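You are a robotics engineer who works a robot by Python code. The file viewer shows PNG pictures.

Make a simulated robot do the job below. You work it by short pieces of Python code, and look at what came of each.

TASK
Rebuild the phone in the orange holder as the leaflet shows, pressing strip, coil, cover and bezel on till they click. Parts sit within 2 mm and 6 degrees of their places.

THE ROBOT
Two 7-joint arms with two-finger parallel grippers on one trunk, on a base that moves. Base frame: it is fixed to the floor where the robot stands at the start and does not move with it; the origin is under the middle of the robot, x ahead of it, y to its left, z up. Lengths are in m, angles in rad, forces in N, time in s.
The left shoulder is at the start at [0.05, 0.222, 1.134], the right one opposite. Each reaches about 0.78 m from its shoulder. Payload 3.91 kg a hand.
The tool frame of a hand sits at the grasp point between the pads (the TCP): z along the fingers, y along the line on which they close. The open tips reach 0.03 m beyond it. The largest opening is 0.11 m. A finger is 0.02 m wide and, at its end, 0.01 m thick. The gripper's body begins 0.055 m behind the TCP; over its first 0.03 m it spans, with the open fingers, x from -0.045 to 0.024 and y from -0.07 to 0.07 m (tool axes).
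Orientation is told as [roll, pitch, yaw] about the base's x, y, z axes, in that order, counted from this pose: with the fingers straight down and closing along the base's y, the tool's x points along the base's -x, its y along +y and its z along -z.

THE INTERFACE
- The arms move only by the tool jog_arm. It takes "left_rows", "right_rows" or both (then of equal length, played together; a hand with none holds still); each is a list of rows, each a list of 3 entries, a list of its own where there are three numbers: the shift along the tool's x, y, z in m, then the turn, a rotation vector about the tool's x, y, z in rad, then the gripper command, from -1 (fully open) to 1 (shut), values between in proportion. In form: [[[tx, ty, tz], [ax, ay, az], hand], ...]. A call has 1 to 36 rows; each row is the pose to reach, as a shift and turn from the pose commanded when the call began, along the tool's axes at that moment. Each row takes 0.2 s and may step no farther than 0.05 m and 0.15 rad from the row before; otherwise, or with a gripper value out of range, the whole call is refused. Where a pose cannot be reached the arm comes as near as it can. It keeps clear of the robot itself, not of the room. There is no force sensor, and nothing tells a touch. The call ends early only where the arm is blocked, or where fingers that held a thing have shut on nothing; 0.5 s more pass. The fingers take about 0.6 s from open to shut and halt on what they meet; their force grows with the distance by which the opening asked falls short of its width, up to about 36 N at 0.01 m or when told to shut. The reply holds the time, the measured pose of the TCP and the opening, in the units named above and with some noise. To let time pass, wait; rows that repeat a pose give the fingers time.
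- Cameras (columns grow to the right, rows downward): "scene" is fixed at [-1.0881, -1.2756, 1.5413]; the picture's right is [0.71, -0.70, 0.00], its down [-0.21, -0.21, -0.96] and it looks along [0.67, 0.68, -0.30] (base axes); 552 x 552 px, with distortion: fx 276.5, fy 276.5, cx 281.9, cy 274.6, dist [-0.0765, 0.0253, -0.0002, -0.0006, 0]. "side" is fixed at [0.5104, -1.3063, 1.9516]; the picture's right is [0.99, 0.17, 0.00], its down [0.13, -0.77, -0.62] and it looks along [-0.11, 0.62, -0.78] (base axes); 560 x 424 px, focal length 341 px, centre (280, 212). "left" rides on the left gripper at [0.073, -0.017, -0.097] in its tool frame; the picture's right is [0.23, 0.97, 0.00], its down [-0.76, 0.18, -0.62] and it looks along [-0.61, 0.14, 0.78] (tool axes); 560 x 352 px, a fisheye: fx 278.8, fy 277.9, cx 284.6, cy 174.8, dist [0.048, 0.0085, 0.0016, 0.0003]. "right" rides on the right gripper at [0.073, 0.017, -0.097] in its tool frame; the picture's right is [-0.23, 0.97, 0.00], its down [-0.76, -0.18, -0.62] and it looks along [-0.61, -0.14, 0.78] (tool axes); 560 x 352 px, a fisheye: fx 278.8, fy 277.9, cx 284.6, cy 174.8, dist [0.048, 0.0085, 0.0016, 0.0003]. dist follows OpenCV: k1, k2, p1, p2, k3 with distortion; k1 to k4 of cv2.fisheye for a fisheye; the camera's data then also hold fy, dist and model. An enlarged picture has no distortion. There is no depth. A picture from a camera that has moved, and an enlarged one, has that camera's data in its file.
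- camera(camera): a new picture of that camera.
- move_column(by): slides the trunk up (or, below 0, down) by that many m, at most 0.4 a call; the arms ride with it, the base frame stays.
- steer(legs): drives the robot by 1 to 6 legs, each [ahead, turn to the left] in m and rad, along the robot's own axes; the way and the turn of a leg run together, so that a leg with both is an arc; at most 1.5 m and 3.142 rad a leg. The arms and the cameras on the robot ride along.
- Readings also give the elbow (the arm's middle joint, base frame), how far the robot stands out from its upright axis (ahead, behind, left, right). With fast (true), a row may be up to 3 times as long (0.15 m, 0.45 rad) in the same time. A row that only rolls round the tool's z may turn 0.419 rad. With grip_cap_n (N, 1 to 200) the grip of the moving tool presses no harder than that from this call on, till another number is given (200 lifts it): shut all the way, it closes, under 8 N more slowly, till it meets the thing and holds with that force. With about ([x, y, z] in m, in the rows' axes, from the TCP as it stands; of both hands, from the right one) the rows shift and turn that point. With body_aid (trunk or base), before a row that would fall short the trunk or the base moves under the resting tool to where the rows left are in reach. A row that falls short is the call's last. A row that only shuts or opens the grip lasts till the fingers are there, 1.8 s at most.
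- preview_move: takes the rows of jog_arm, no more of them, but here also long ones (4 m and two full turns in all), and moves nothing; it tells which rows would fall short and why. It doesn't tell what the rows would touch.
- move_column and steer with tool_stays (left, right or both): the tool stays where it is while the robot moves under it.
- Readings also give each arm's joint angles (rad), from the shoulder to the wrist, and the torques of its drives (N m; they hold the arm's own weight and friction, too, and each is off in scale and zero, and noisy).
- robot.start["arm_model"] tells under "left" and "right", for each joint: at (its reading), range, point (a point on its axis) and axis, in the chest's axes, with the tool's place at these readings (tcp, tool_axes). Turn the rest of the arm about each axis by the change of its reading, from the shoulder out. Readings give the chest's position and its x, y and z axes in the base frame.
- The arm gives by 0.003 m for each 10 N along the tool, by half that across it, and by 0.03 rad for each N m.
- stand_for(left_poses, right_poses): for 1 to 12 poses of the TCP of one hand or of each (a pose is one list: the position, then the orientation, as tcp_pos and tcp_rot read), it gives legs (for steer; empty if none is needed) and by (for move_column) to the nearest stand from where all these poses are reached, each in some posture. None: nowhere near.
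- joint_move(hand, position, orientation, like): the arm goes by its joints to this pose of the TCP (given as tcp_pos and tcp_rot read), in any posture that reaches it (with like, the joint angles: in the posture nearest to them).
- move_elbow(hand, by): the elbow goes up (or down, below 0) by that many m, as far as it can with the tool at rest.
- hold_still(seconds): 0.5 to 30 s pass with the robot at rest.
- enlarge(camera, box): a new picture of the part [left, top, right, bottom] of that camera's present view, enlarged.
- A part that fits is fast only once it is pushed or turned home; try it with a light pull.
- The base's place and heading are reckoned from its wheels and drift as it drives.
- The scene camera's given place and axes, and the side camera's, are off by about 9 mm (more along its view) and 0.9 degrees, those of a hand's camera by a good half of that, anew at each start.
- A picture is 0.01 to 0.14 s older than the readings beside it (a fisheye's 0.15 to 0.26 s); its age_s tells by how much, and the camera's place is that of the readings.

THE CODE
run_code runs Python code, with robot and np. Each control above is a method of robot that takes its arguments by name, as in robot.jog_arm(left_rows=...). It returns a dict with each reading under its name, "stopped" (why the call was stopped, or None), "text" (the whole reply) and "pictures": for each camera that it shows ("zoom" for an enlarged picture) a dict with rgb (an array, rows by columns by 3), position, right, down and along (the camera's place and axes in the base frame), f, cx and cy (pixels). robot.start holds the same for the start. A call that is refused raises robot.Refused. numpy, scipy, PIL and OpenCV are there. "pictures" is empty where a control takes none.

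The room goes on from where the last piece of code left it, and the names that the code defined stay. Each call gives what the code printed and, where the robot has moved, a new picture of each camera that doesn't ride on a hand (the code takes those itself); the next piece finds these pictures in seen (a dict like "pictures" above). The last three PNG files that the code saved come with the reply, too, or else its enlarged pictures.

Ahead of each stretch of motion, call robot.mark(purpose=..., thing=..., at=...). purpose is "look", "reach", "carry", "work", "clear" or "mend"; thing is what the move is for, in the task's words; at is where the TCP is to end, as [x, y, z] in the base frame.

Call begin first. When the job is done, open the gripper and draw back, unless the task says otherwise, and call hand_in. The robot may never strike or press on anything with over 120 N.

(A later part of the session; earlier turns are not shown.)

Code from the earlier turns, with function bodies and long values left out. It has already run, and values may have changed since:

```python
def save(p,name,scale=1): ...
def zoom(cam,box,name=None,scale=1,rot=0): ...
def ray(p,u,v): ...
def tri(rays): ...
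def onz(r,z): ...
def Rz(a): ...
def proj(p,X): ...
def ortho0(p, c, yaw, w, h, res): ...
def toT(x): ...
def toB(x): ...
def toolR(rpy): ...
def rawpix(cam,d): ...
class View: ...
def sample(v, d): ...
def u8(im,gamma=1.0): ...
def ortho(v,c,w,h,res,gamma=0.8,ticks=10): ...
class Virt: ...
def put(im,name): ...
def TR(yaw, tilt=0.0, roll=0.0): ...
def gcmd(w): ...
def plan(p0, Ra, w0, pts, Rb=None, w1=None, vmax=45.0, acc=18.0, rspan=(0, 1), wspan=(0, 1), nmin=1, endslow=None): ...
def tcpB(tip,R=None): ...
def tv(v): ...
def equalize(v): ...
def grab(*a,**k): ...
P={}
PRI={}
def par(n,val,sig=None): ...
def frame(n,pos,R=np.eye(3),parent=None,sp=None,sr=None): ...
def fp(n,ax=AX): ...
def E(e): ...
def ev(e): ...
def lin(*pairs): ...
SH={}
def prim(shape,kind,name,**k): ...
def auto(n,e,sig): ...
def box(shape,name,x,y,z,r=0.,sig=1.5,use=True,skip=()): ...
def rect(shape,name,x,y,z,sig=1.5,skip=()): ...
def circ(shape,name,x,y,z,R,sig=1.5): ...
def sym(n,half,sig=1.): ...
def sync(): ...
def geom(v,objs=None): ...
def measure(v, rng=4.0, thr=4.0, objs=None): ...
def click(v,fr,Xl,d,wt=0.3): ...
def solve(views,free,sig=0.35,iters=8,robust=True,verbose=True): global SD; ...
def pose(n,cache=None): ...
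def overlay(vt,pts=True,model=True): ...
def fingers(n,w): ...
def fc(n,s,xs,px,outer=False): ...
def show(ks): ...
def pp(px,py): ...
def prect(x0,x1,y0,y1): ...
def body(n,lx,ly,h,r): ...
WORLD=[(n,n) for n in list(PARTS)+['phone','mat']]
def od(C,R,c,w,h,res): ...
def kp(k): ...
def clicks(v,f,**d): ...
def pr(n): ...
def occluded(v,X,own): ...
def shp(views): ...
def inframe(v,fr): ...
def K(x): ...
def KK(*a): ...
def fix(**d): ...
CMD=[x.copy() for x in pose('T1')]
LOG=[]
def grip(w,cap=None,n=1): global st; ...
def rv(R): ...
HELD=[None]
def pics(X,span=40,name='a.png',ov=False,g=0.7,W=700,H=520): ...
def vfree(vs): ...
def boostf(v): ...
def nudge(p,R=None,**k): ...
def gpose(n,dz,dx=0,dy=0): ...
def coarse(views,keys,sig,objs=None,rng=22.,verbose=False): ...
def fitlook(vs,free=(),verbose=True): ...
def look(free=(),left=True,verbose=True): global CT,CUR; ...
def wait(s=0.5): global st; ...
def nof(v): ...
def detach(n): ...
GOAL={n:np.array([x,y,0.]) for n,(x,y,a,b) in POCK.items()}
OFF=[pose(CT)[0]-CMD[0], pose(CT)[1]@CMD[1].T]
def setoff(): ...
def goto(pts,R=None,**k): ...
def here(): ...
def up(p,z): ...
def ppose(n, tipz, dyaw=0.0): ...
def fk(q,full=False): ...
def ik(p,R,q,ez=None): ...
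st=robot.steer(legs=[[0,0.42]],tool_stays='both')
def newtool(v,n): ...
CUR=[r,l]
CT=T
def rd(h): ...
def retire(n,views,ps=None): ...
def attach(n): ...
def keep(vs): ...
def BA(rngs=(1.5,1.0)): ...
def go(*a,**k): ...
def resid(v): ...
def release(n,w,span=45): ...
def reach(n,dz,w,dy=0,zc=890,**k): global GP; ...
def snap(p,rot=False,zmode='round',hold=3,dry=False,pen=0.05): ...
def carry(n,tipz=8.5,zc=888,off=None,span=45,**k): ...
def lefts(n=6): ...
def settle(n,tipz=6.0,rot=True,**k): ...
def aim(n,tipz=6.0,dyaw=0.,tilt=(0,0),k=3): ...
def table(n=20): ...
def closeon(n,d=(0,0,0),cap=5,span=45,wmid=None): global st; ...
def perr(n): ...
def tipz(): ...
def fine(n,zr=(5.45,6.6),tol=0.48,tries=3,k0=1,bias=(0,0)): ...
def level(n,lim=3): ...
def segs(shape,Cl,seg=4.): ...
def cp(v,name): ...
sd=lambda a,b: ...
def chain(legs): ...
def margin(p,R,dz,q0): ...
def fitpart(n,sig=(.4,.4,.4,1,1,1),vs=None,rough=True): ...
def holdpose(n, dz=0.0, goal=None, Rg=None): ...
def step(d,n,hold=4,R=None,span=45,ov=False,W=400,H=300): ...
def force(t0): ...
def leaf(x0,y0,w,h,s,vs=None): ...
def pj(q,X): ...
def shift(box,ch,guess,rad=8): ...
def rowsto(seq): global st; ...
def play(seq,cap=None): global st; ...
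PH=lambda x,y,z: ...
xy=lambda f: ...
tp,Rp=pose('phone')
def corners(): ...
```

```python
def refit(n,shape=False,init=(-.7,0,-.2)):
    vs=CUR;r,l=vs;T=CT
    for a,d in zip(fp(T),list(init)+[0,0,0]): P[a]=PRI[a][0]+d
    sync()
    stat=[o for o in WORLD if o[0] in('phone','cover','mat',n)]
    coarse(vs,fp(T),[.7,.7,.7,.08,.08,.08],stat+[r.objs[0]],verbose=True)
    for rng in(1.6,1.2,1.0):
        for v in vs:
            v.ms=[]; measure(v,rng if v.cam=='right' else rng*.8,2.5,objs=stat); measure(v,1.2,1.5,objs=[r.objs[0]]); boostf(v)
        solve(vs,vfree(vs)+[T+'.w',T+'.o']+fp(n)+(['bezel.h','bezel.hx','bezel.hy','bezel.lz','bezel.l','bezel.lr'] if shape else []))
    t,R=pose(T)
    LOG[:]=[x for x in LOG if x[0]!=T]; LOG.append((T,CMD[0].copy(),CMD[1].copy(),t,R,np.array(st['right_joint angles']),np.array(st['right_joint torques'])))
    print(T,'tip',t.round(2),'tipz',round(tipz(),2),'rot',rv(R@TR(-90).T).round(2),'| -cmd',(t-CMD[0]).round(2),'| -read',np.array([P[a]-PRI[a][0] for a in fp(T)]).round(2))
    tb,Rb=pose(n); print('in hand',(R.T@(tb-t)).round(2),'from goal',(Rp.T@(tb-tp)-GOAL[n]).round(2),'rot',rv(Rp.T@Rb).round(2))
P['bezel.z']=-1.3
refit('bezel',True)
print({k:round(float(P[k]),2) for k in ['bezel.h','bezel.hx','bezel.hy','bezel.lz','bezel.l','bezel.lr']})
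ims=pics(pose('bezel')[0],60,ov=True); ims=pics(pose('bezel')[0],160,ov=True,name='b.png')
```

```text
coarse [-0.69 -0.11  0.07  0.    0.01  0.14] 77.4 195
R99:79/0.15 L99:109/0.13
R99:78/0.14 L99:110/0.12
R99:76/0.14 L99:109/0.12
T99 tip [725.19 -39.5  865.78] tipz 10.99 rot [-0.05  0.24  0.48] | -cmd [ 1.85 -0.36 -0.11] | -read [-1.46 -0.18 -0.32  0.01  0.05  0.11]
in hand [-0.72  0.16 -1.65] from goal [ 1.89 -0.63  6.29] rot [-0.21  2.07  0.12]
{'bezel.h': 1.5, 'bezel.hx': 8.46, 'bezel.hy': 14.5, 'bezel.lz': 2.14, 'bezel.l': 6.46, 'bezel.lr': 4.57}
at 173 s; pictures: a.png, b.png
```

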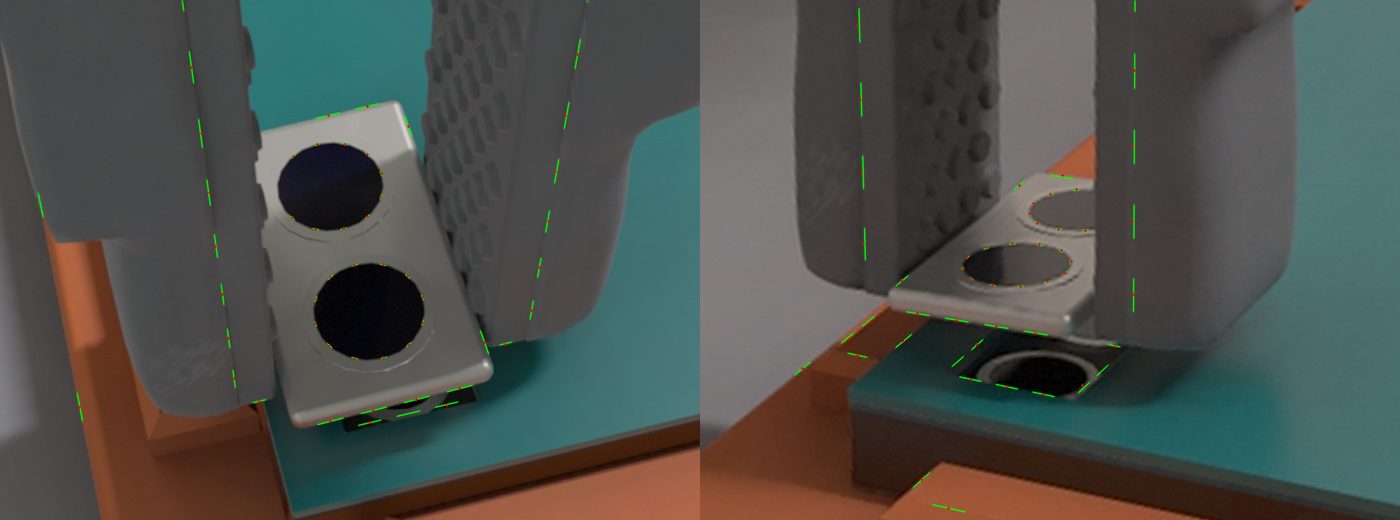

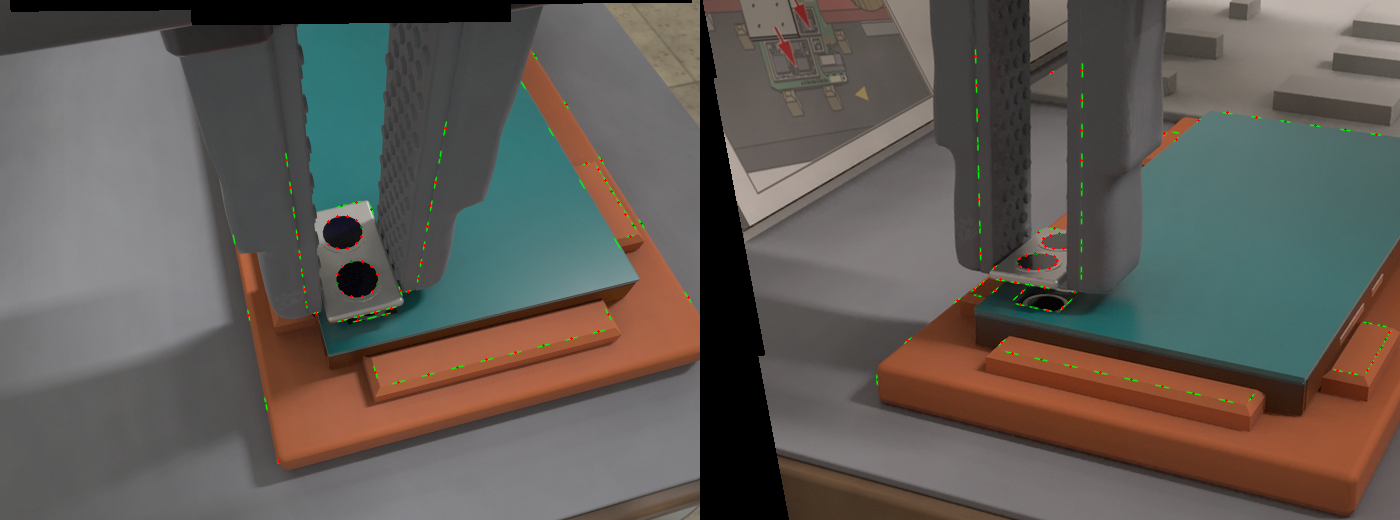

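```python
if len(SH['cover'])==2:
    prim('cover','rect','top',b=[[{'cover.hx':-1.},{'cover.hx':1.}],[{'cover.hy':-1.},{'cover.hy':1.}]],z='cover.h',use=True,skip=('x0','x1','y0'))
for q in SH['phone']:
    if q['name'].startswith('ce'): print(q['name'],q['kind'],q['use'],q.get('skip'),q.get('r')); q['use']=False
refit('bezel',True,init=(-1.4,-.8,-.2))
print({k:round(float(P[k]),2) for k in ['bezel.h','bezel.hx','bezel.hy','bezel.lz','bezel.l','bezel.lr']})
from collections import defaultdict
def resl():
    for v in CUR:
        d=defaultdict(list)
        for m in v.ms: d[(m['fr'][:6],m['q']['name'],m['lab'])].append(m['e']*m['D']/1000)
        print(v.name,{'/'.join(map(str,k)):(len(x),round(float(np.median(x)),2)) for k,x in d.items()})
resl()
ims=pics(pose('bezel')[0]+[0,10,-3],50,ov=True)
```

```text
ce1 rect True ('y0',) None
ceb1 box False () 0.0
ce-1 rect True ('y1',) None
ceb-1 box False () 0.0
coarse [ 0.13  0.29 -0.28 -0.   -0.04 -0.  ] 92.3 191
R99:76/0.13 L99:108/0.13
R99:76/0.13 L99:108/0.13
R99:74/0.13 L99:107/0.13
T99 tip [725.44 -39.83 865.62] tipz 10.83 rot [-0.09  0.22  0.33] | -cmd [ 2.1  -0.69 -0.27] | -read [-1.2  -0.51 -0.48 -0.04  0.02 -0.04]
in hand [-0.76  0.15 -1.6 ] from goal [ 2.13 -0.99  6.08] rot [-0.29  2.05 -0.02]
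{'bezel.h': 1.49, 'bezel.hx': 8.46, 'bezel.hy': 14.5, 'bezel.lz': 2.13, 'bezel.l': 6.46, 'bezel.lr': 4.57}
R99 {'bezel/body/y0z1': (2, -0.01), 'bezel/body/y1z0': (4, -0.0), 'bezel/body/x0z1': (2, 0.0), 'bezel/l1/c': (12, -0.01), 'bezel/l-1/c': (10, 0.01), 'cover/body/x0z1': (4, 0.04), 'cover/hole/y1': (3, 0.1), 'cover/top/y1': (8, -0.02), 'phone/holder/x0z1': (2, -0.1), 'phone/holder/x1z1': (1, -0.04), 'phone/cl-11/y0': (1, 0.01), 'phone/cl-11/y1': (1, 0.0), 'phone/cl-11/x0': (6, -0.02), 'T99/pad1/x1z1': (1, 0.06), 'T99/seam1/l': (8, -0.01), 'T99/pad-1/x1z1': (1, 0.06), 'T99/seam-1/l': (8, -0.01)}
L99 {'bezel/body/y0z1': (1, 0.11), 'bezel/body/y1z0': (4, 0.01), 'bezel/body/x1z1': (2, -0.02), 'bezel/l1/c': (12, 0.02), 'bezel/l-1/c': (7, 0.02), 'cover/body/y0z1': (8, 0.09), 'cover/body/x1z1': (3, 0.08), 'cover/hole/y1': (3, 0.01), 'cover/hole/x0': (1, -0.2), 'cover/hole/x1': (1, 0.06), 'cover/top/y1': (8, -0.02), 'phone/holder/y0z1': (1, 0.01), 'phone/holder/x1z1': (2, -0.04), 'phone/holder/x0y0': (1, 0.06), 'phone/holder/x1y1': (1, -0.04), 'phone/cl11/y1': (1, 0.06), 'phone/cl11/x1': (2, -0.1), 'phone/cl1-1/x1': (1, 0.33), 'phone/cl-11/y0': (2, -0.07), 'phone/cl-11/y1': (2, 0.08), 'phone/cl-11/x0': (6, -0.03), 'phone/cl-1-1/y0': (2, -0.02), 'phone/cl-1-1/y1': (2, 0.09), 'phone/cl-1-1/x0': (6, -0.04), 'mat/body/y0z1': (6, -0.11), 'mat/body/x1z1': (4, -0.05), 'mat/body/x0y0': (1, 0.22), 'T99/seam1/l': (8, 0.05), 'T99/pad-1/x1z1': (1, 0.08), 'T99/seam-1/l': (8, -0.04)}
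at 173 s; pictures: a.png
```

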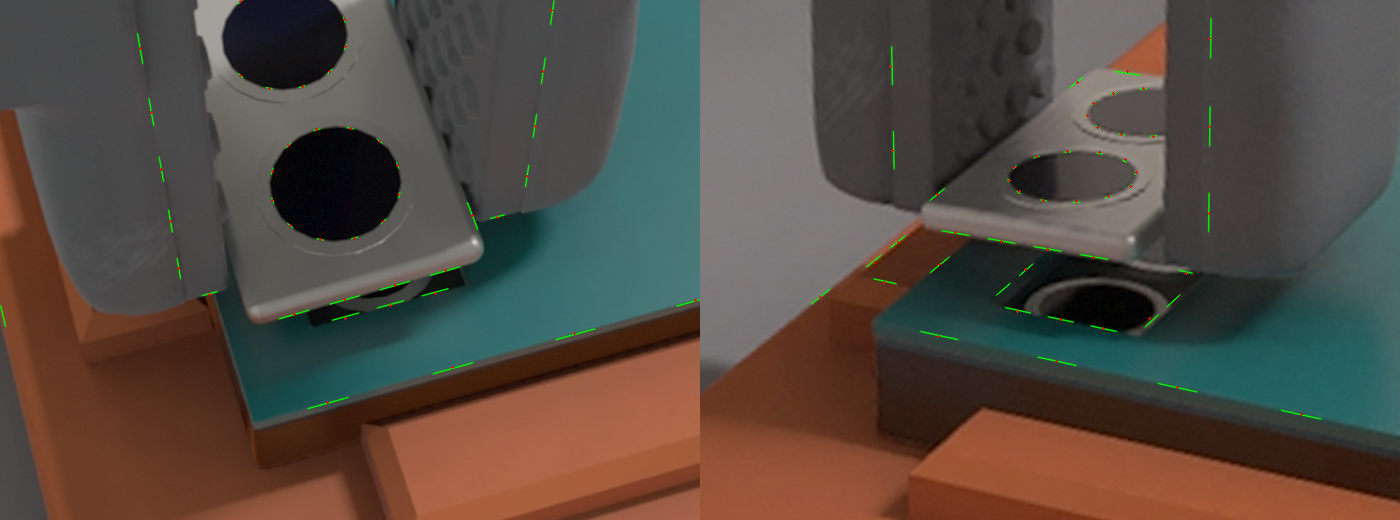

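```python
def stepb(d,hold=4):
    prev=np.array([P[a]-PRI[a][0] for a in fp(CT)])[:3]
    go([CMD[0]+np.array(d,float)],None,hold=hold)
    look(verbose=False); refit('bezel',False,init=prev); table(1)
    pics(pose('bezel')[0]+[0,6,-1],50,ov=True)
stepb((-1.55,0.55,-3.3))
```

```text
rows 6 t 174.4 stopped None read [723.7 -37.9 861. ] w 0.0168 chest z 1.1336
T100 tip [722.78 -38.56 861.71] sd [0.03 0.04 0.07] rot [-0.07  0.32  0.36] | -cmd [ 0.99  0.03 -0.87] [-0.07  0.32 -0.14] | -read [-1.15 -0.72  0.63 -0.02  0.13 -0.06] w 16.65 0.0
coarse [ 0.14 -0.08  1.42  0.02 -0.02 -0.02] 83.2 173
R100:73/0.13 L100:98/0.12
R100:73/0.14 L100:97/0.12
R100:71/0.12 L100:97/0.12
T100 tip [722.91 -38.42 862.07] tipz 7.28 rot [-0.06  0.21  0.39] | -cmd [ 1.12  0.18 -0.52] | -read [-1.02 -0.57  0.98 -0.02  0.01 -0.03]
in hand [-0.83  0.14 -1.49] from goal [-0.4   0.37  2.43] rot [-0.31  2.04  0.02]
T99 T100 dcmd(base) [-1.47  0.74 -3.3 ] [0. 0. 0.] dact [-2.33  1.73 -3.55] [ 0.03 -0.01  0.06] off [ 1.13  0.03 -0.52]
at 174 s; pictures: scene, side, a.png
```

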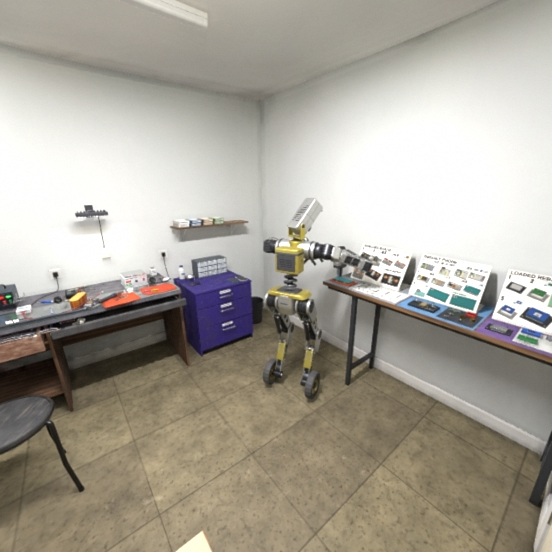

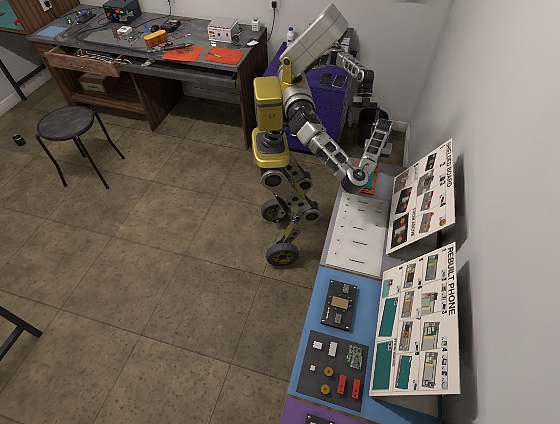

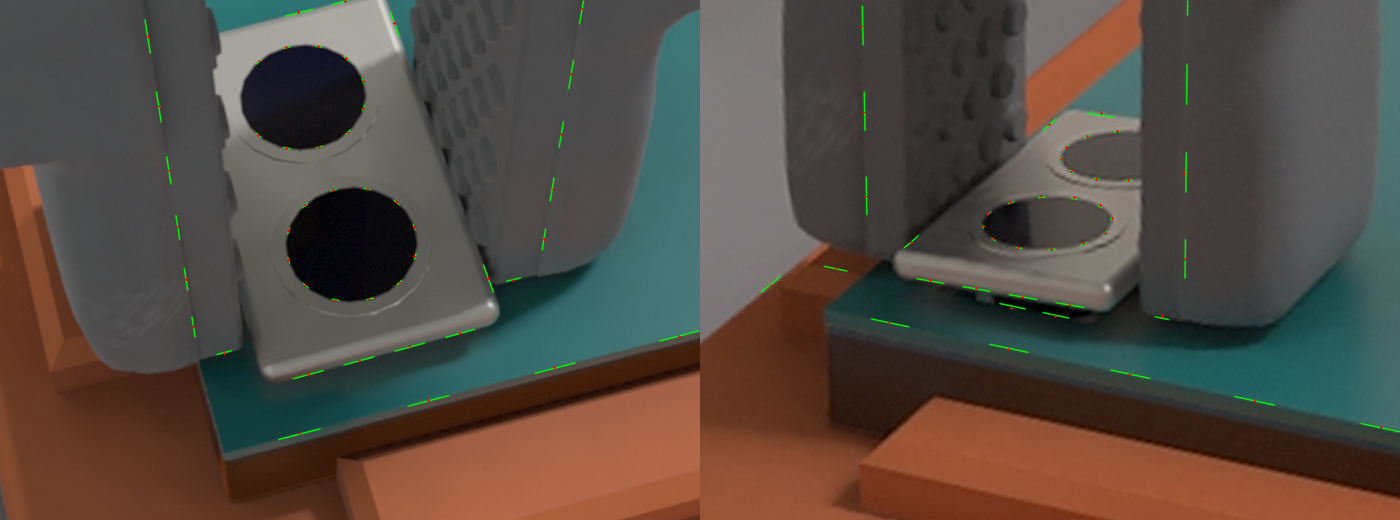

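```python
resl()
a=[Virt(v,PH(28,75,7),26,700,450,.7) for v in CUR]
put(np.vstack([np.hstack([overlay(i) for i in a]),np.hstack([i.im for i in a])]),'a.png')
```

```text
R100 {'bezel/body/y0z1': (2, -0.01), 'bezel/body/y1z0': (4, -0.01), 'bezel/body/x0z1': (2, 0.01), 'bezel/l1/c': (12, -0.0), 'bezel/l-1/c': (10, 0.01), 'cover/body/x0z1': (3, 0.08), 'cover/top/y1': (8, -0.0), 'phone/holder/x0z1': (2, -0.17), 'phone/holder/x1z1': (1, 0.23), 'phone/holder/x1y1': (1, 0.12), 'phone/cl-11/y0': (1, 0.04), 'phone/cl-11/y1': (1, -0.0), 'phone/cl-11/x0': (6, 0.01), 'T100/pad1/x1z1': (1, 0.05), 'T100/seam1/l': (8, -0.01), 'T100/pad-1/x1z1': (1, 0.06), 'T100/seam-1/l': (8, -0.01)}
L100 {'bezel/body/y0z1': (1, 0.12), 'bezel/body/y1z0': (4, 0.02), 'bezel/body/x1z1': (2, -0.02), 'bezel/l1/c': (12, 0.03), 'bezel/l-1/c': (7, 0.0), 'cover/body/y0z1': (8, 0.06), 'cover/body/x1z1': (2, 0.08), 'cover/hole/y1': (2, 0.12), 'cover/top/y1': (8, 0.0), 'phone/holder/y0z1': (1, 0.0), 'phone/holder/x1z1': (2, -0.1), 'phone/holder/x0y0': (1, 0.04), 'phone/holder/x1y1': (1, -0.06), 'phone/cl11/y1': (1, 0.08), 'phone/cl-11/y0': (2, -0.1), 'phone/cl-11/y1': (2, 0.1), 'phone/cl-11/x0': (6, 0.01), 'phone/cl-1-1/y0': (2, -0.02), 'phone/cl-1-1/y1': (2, 0.08), 'phone/cl-1-1/x0': (6, -0.05), 'mat/body/y0z1': (5, -0.09), 'mat/body/x1z1': (3, -0.04), 'mat/body/x0y0': (1, 0.08), 'T100/seam1/l': (8, 0.03), 'T100/pad-1/x1z1': (1, -0.12), 'T100/seam-1/l': (7, -0.07)}
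at 174 s; pictures: a.png
```

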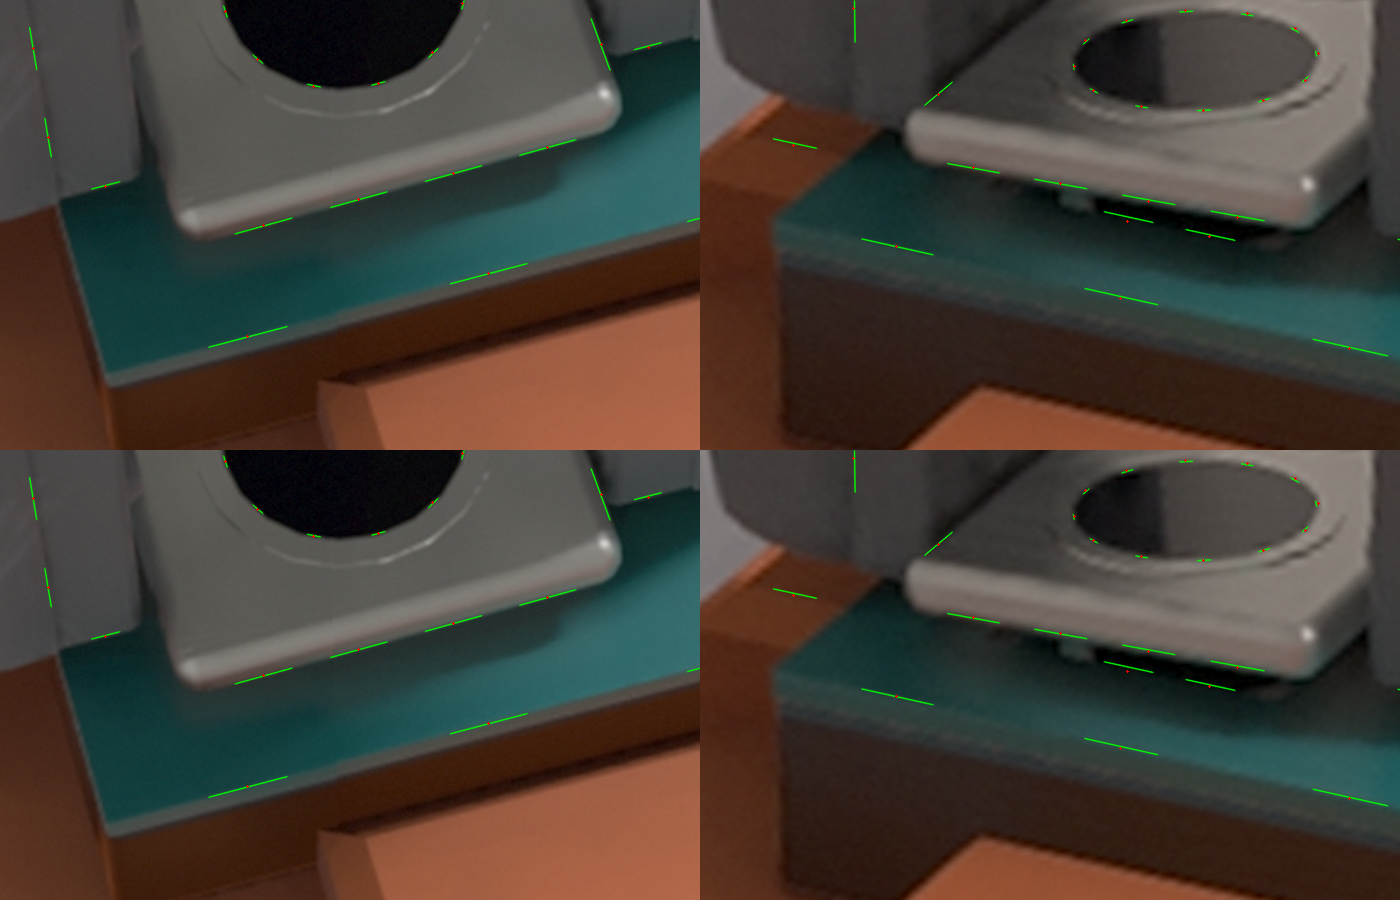

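```python
stepb((0.5,-0.4,-0.9))
```

```text
rows 5 t 175.5 stopped None read [724.5 -38.1 861.9] w 0.0168 chest z 1.1336
T101 tip [722.36 -39.33 860.89] sd [0.03 0.04 0.07] rot [-0.05  0.3   0.34] | -cmd [ 0.06 -0.34 -0.8 ] [-0.06  0.3  -0.17] | -read [-0.93 -0.51 -0.79 -0.01  0.1  -0.07] w 16.66 -0.0
coarse [-0.06  0.31 -1.23  0.03  0.01 -0.03] 85.0 180
R101:75/0.14 L101:97/0.12
R101:74/0.14 L101:97/0.11
R101:74/0.14 L101:97/0.11
T101 tip [722.29 -39.06 861.47] tipz 6.69 rot [0.03 0.19 0.37] | -cmd [-0.01 -0.07 -0.21] | -read [-1.   -0.24 -0.2   0.08 -0.   -0.04]
in hand [-0.9   0.13 -1.38] from goal [-1.04 -0.34  1.72] rot [-0.3   1.95 -0.01]
T100 T101 dcmd(base) [ 0.45 -0.46 -0.9 ] [0. 0. 0.] dact [-0.7  -0.56 -0.59] [ 0.09 -0.03 -0.03] off [-0.02 -0.07 -0.21]
at 176 s; pictures: scene, side, a.png
```

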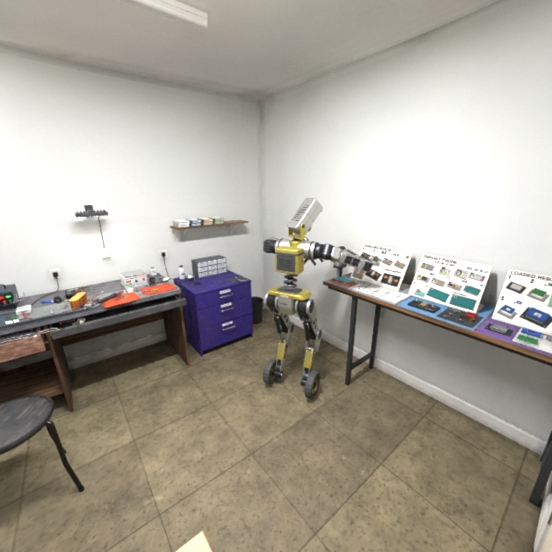

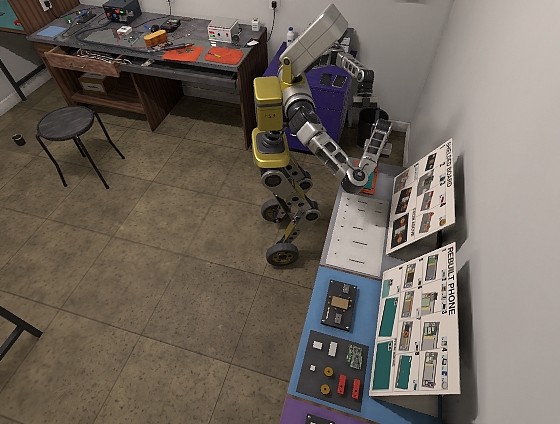

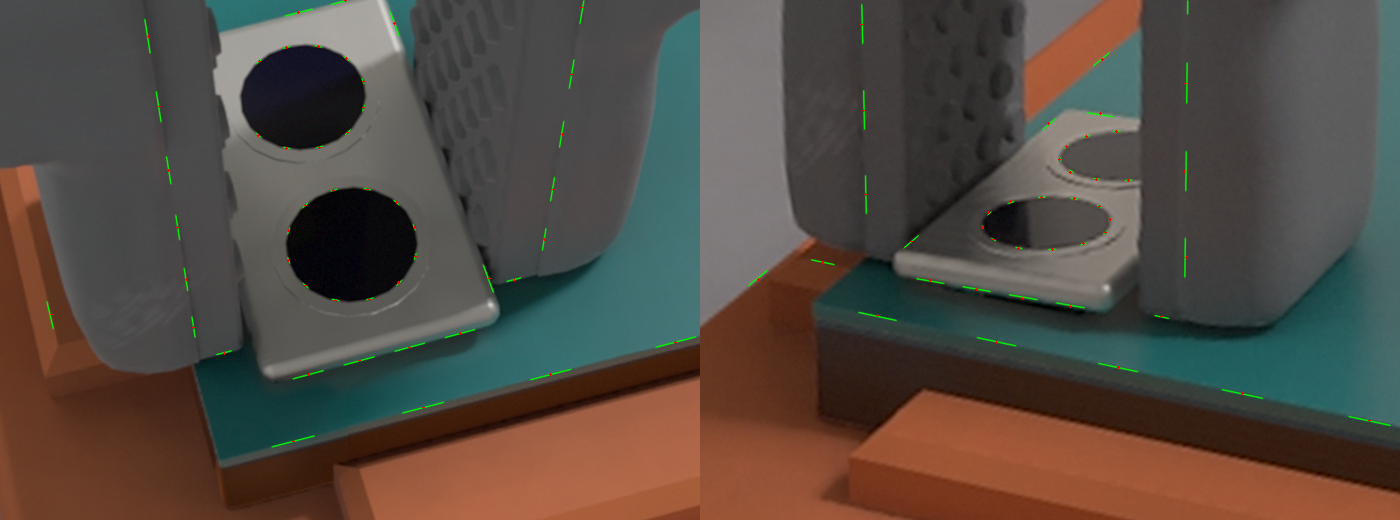

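```python
stepb((0.85,0.1,0.1))
```

```text
rows 5 t 176.6 stopped None read [725.  -38.2 861.7] w 0.0167 chest z 1.1337
T102 tip [722.77 -39.46 860.73] sd [0.03 0.04 0.07] rot [0.01 0.32 0.37] | -cmd [-0.38 -0.57 -1.05] [ 0.01  0.32 -0.13] | -read [-0.97 -0.49 -0.76 -0.03  0.11 -0.04] w 16.61 -0.0
coarse [ 0.02  0.03  0.05  0.1  -0.01 -0.01] 87.1 177
R102:75/0.13 L102:97/0.12
R102:75/0.13 L102:97/0.13
R102:74/0.13 L102:97/0.13
T102 tip [722.69 -39.18 861.32] tipz 6.54 rot [0.14 0.19 0.43] | -cmd [-0.46 -0.29 -0.46] | -read [-1.05 -0.21 -0.18  0.1  -0.03  0.01]
in hand [-0.89  0.12 -1.39] from goal [-0.66 -0.47  1.57] rot [-0.18  1.97  0.05]
T101 T102 dcmd(base) [ 0.86 -0.01  0.1 ] [0. 0. 0.] dact [ 0.38 -0.17 -0.15] [ 0.11 -0.02  0.06] off [-0.49 -0.23 -0.46]
at 177 s; pictures: scene, side, a.png
```

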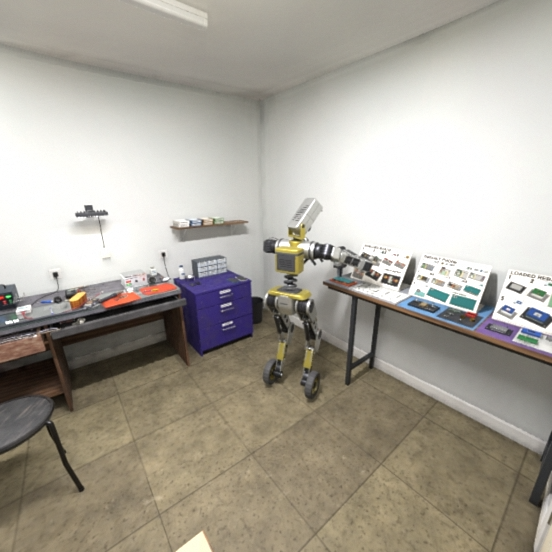

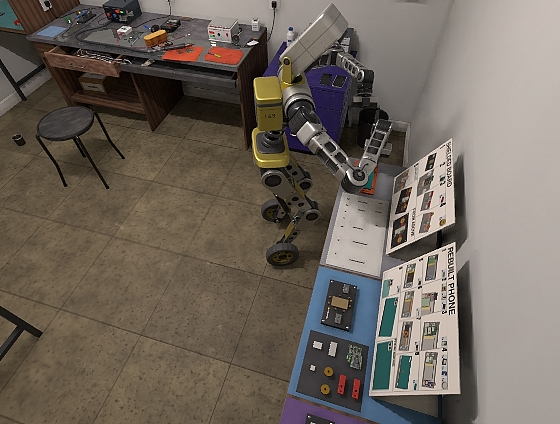

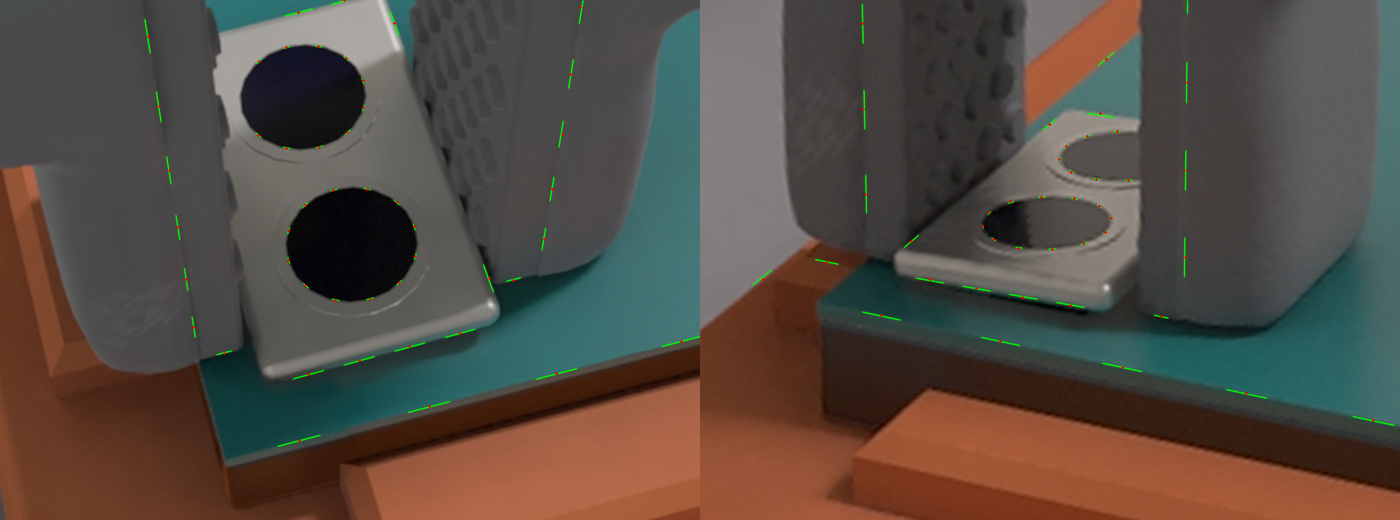

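```python
stepb((0.45,0.65,0.0))
```

```text
rows 5 t 177.7 stopped None read [725.  -38.1 862. ] w 0.0168 chest z 1.1336
T103 tip [723.42 -38.9  860.85] sd [0.03 0.04 0.07] rot [-0.1   0.34  0.34] | -cmd [-0.18 -0.66 -0.93] [-0.1   0.34 -0.16] | -read [-0.54 -0.91 -0.67 -0.03  0.1  -0.09] w 16.65 0.01
coarse [ 0.48 -0.42  0.15  0.06 -0.08 -0.05] 86.3 176
R103:76/0.14 L103:96/0.11
R103:75/0.14 L103:96/0.12
R103:75/0.14 L103:96/0.12
T103 tip [723.33 -38.61 861.46] tipz 6.67 rot [0.03 0.19 0.4 ] | -cmd [-0.26 -0.37 -0.33] | -read [-0.62 -0.63 -0.07  0.1  -0.05 -0.03]
in hand [-0.89  0.12 -1.39] from goal [-0.01  0.1   1.72] rot [-0.29  1.96 -0.  ]
T102 T103 dcmd(base) [0.53 0.59 0.  ] [0. 0. 0.] dact [0.71 0.48 0.14] [-0.11  0.01 -0.03] off [-0.31 -0.33 -0.33]
at 178 s; pictures: scene, side, a.png
```

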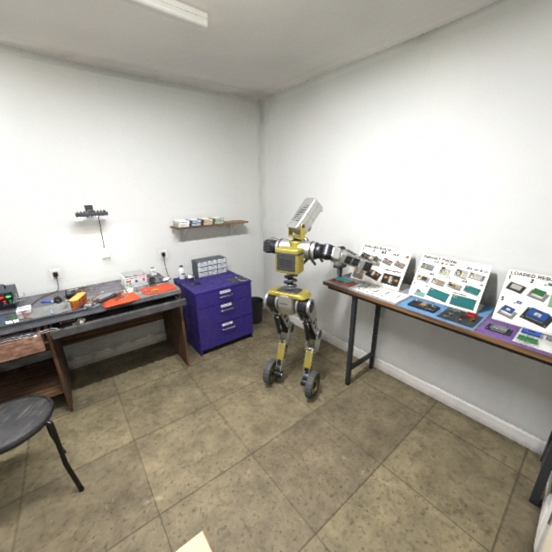

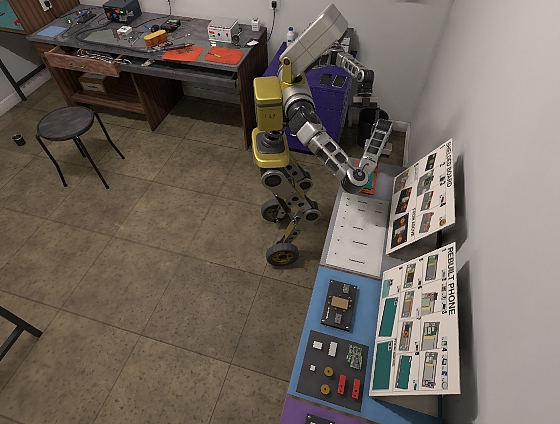

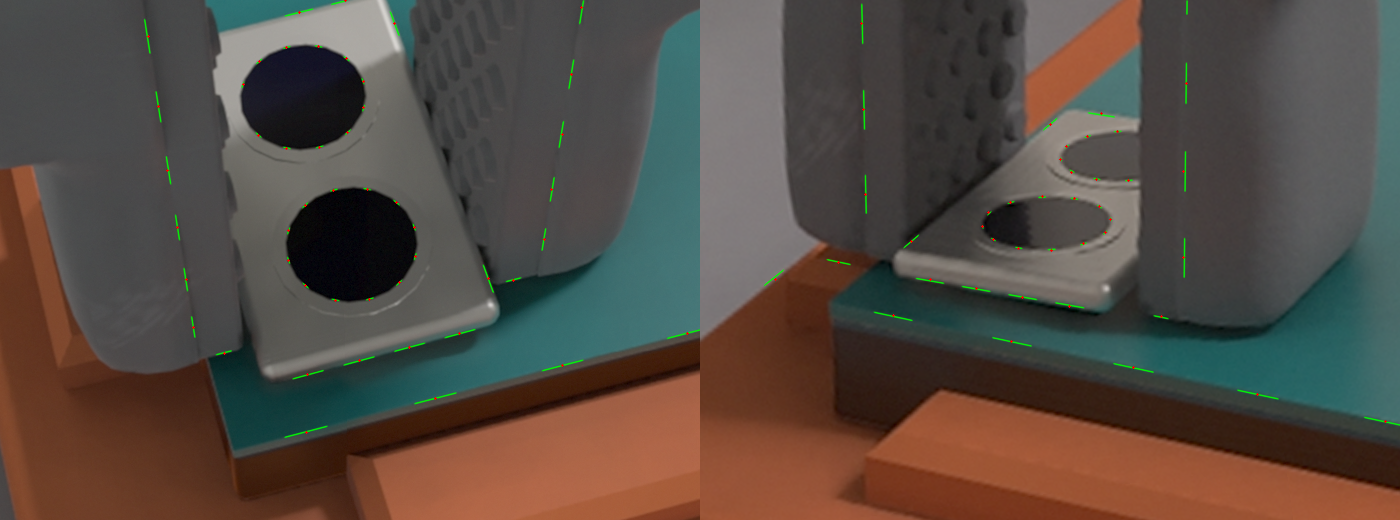

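```python
prev=np.array([P[a]-PRI[a][0] for a in fp(CT)])[:3]
robot.mark(purpose='clear',thing='bezel',at=tcpB(*pose(CT)))
grip(23,n=2)
frame('bezel',PH(*(GOAL['bezel']+[0,0,1.2])),Rp,sp=1,sr=3); HELD[0]=None
look(free=('bezel',),verbose=False); fitpart('bezel',(.4,.4,.5,1.5,1.5,1.5)); refit('bezel',False,init=prev)
ims=pics(pose('bezel')[0]+[0,6,-1],50,ov=True)
```

```text
grip t 178.5 None 0.023
T104 tip [723.32 -38.74 860.8 ] sd [0.03 0.04 0.08] rot [-0.08  0.36  0.37] | -cmd [-0.28 -0.5  -0.98] [-0.09  0.36 -0.13] | -read [-0.59 -0.85 -0.72 -0.02  0.12 -0.06] w 22.94 -0.0
bezel [(44, 0.18), (35, 0.16)] sd [0.01 0.02 0.03 0.1  0.22 0.08]
  in hand [-0.61  0.23 -2.05]
  from goal [0.1  0.26 1.72] rot [ 0.15 -0.48 -0.27]
coarse [ 0.08 -0.12 -0.45  0.13  0.01 -0.03] 94.7 196
R104:82/0.15 L104:105/0.12
R104:85/0.12 L104:104/0.11
R104:84/0.13 L104:105/0.12
T104 tip [723.55 -38.47 861.42] tipz 6.63 rot [-0.06  0.17  0.42] | -cmd [-0.05 -0.23 -0.37] | -read [-0.35 -0.59 -0.1   0.01 -0.07 -0.02]
in hand [-1.05  0.11 -1.33] from goal [0.2  0.08 1.61] rot [-0.33 -0.19 -0.25]
at 179 s; pictures: scene, side, a.png
```

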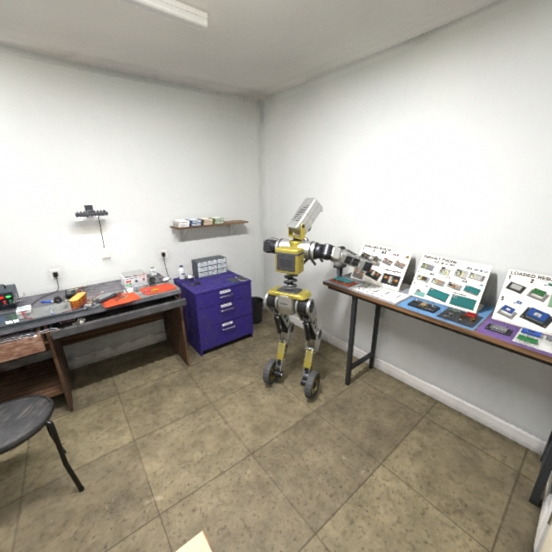

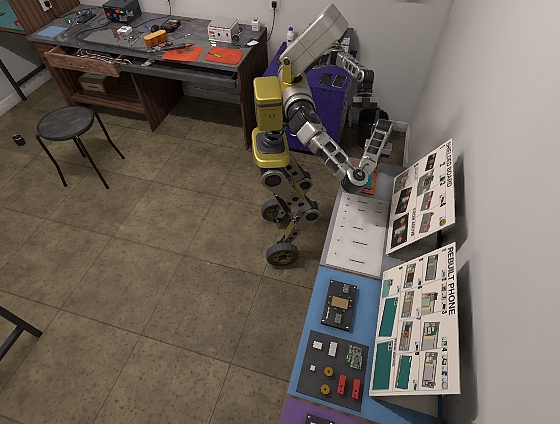

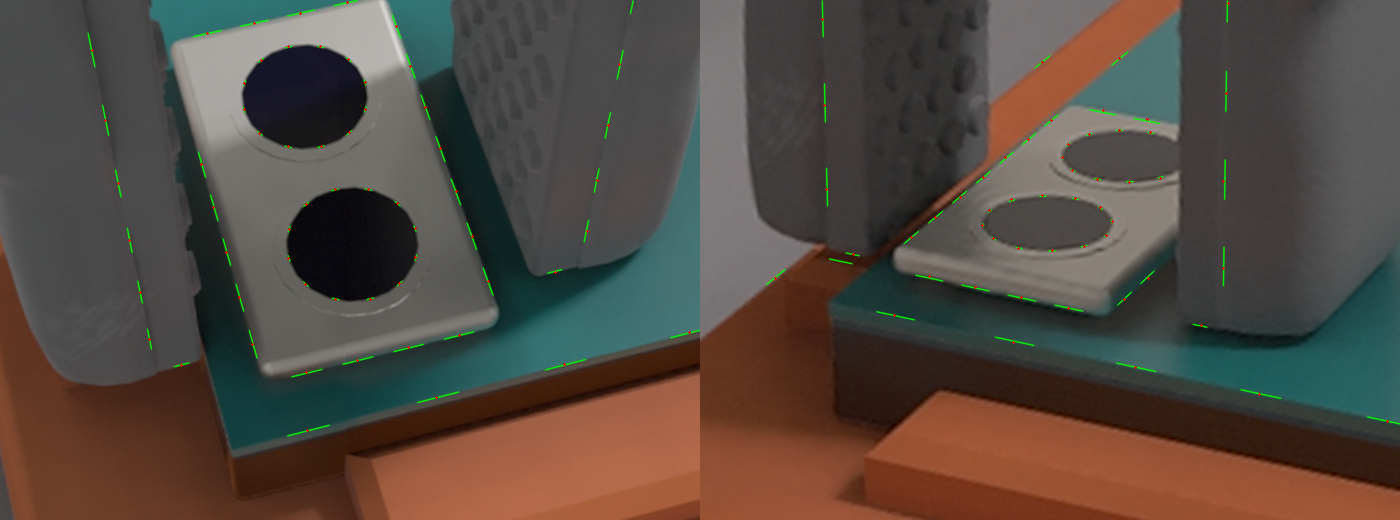

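```python
tq0=np.array(st['right_joint torques']); prev=np.array([P[a]-PRI[a][0] for a in fp(CT)])[:3]
LB0=Virt(CUR[1],PH(26,68,7),40,700,450,.7).im
off=np.array([-.1,-.2,-.4]); c=CMD[0].copy(); e=PH(26.3,60.2,0)-off
robot.mark(purpose='work',thing='bezel',at=tcpB(PH(26.3,60.2,8.6),CMD[1]))
xy=lambda f:c[:2]+(e[:2]-c[:2])*f
seq=[([*xy(f),e[2]+z],w) for f,z,w in((0,11,23),(0,14,23),(.5,14.5,0),(1,13.5,0),(1,12,0),(1,10.5,0),(1,9,0),(1,7.5,0),(1,6,0),(1,4.5,0),(1,3,0),(1,1.5,0),(1,1.5,0),(1,1.5,0))]
play(seq,cap=20)
print('force',force(tq0))
frame('bezel',PH(*(GOAL['bezel']+[0,0,.4])),Rp,sp=1,sr=1)
look(free=('bezel',),verbose=False); fitpart('bezel',(.4,.4,.6,.5,.5,.5)); refit('bezel',False,init=prev)
ims=pics(pose('bezel')[0]+[0,6,-1],50,ov=True)
put(np.hstack([LB0,Virt(CUR[1],PH(26,68,7),40,700,450,.7).im]),'b.png')
```

```text
rows 14 t 182.3 stopped None read [722.7 -39.1 864.2] w 0.0001
force [  5.3   1.9 -21.6]
T105 tip [723.03 -39.39 863.18] sd [0.02 0.03 0.05] rot [0.19 0.15 0.41] | -cmd [-0.6  -0.05  6.5 ] [ 0.19  0.15 -0.1 ] | -read [-0.16 -0.8  -1.3   0.02  0.1  -0.05] w 0.11 0.0
bezel [(8, 0.17), (9, 0.07)] sd [0.1  0.04 0.2  0.89 0.56 0.42]
  in hand [-0.23  0.48  1.67]
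  from goal [ 0.03 -0.02  0.38] rot [ 0.17 -0.5   0.27]
coarse [ 0.2  -0.19 -1.16  0.04  0.07 -0.03] 61.5 165
R105:51/0.14 L105:82/0.18
R105:50/0.15 L105:82/0.18
R105:48/0.13 L105:82/0.18
T105 tip [723.03 -39.39 863.2 ] tipz 8.42 rot [0.2  0.13 0.4 ] | -cmd [-0.59 -0.04  6.52] | -read [-0.16 -0.8  -1.28  0.03  0.09 -0.05]
in hand [-0.25  0.47  1.7 ] from goal [ 0.03 -0.03  0.36] rot [ 0.18 -0.5   0.26]
at 182 s; pictures: scene, side, a.png, b.png
```

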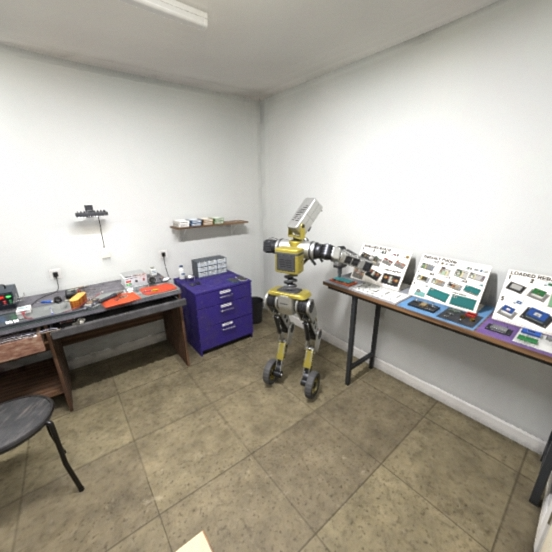

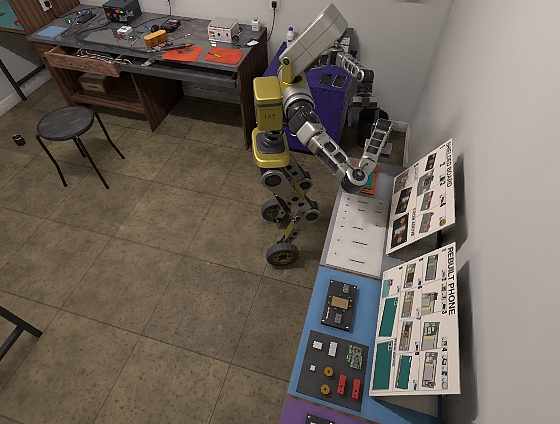

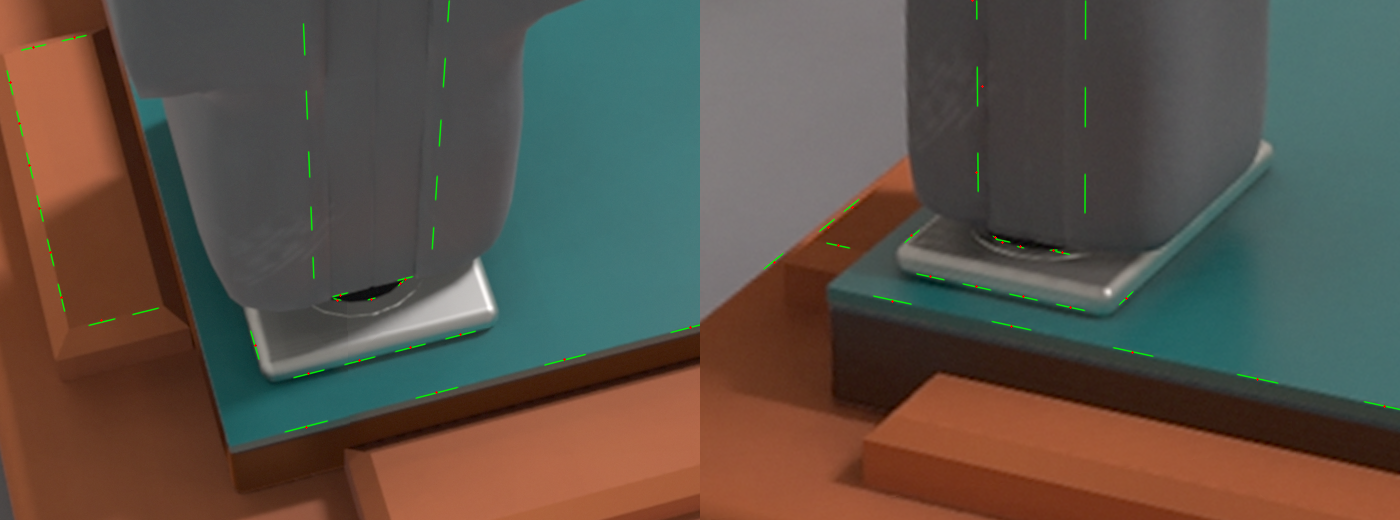

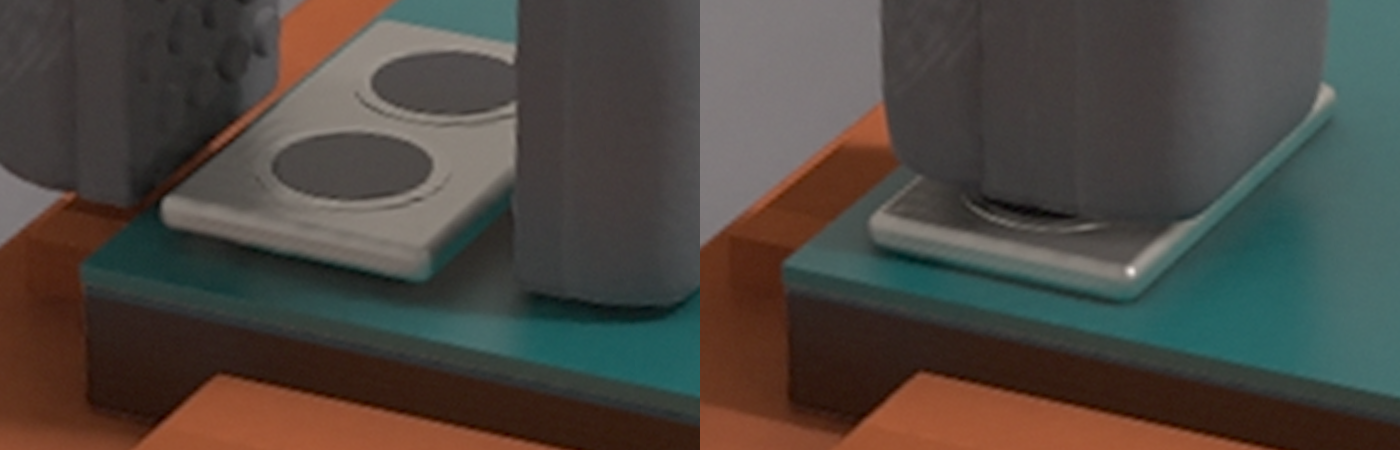

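```python
c=CMD[0].copy()
robot.mark(purpose='work',thing='bezel',at=tcpB(PH(26.3,60.2,7),CMD[1]))
play([([c[0],c[1],e[2]+z],w) for z,w in((5,0),(9,0),(12,0),(12.5,23),(12,23),(10,23),(8,23),(7,23),(7,23),(7,23),(7,23))])
look(free=('bezel',),verbose=False); fitpart('bezel',(.4,.4,.6,.5,.5,.5)); refit('bezel',False,init=(-.6,-.5,-.2))
ims=pics(pose('bezel')[0]+[0,6,-1],50,ov=True)
LB1=Virt(CUR[1],PH(26,68,7),40,700,450,.7).im
put(np.hstack([LB0,LB1]),'b.png')
```

```text
rows 11 t 184.8 stopped None read [725.5 -39.1 863.5] w 0.0233
T106 tip [724.37 -38.18 863.86] sd [0.04 0.04 0.06] rot [0.08 0.27 0.4 ] | -cmd [0.74 1.16 1.67] [ 0.08  0.27 -0.11] | -read [-0.45  0.32  0.86 -0.    0.   -0.06] w 23.21 -0.02
bezel [(44, 0.22), (24, 0.31)] sd [0.01 0.03 0.04 0.11 0.27 0.1 ]
  in hand [-1.37  0.17  1.66]
  from goal [1.07 0.04 1.06] rot [-1.09  0.06 -0.27]
coarse [ 0.11  0.69  0.81 -0.09  0.1  -0.11] 74.9 201
R106:85/0.19 L106:93/0.20
R106:88/0.17 L106:93/0.20
R106:87/0.18 L106:91/0.20
T106 tip [724.22 -38.41 863.33] tipz 8.54 rot [0.04 0.45 0.32] | -cmd [0.6  0.94 1.14] | -read [-0.59  0.1   0.33 -0.04  0.18 -0.13]
in hand [-1.02  0.26  1.08] from goal [1.02 0.17 1.11] rot [-0.65  0.1  -0.34]
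at 185 s; pictures: scene, side, a.png, b.png
```

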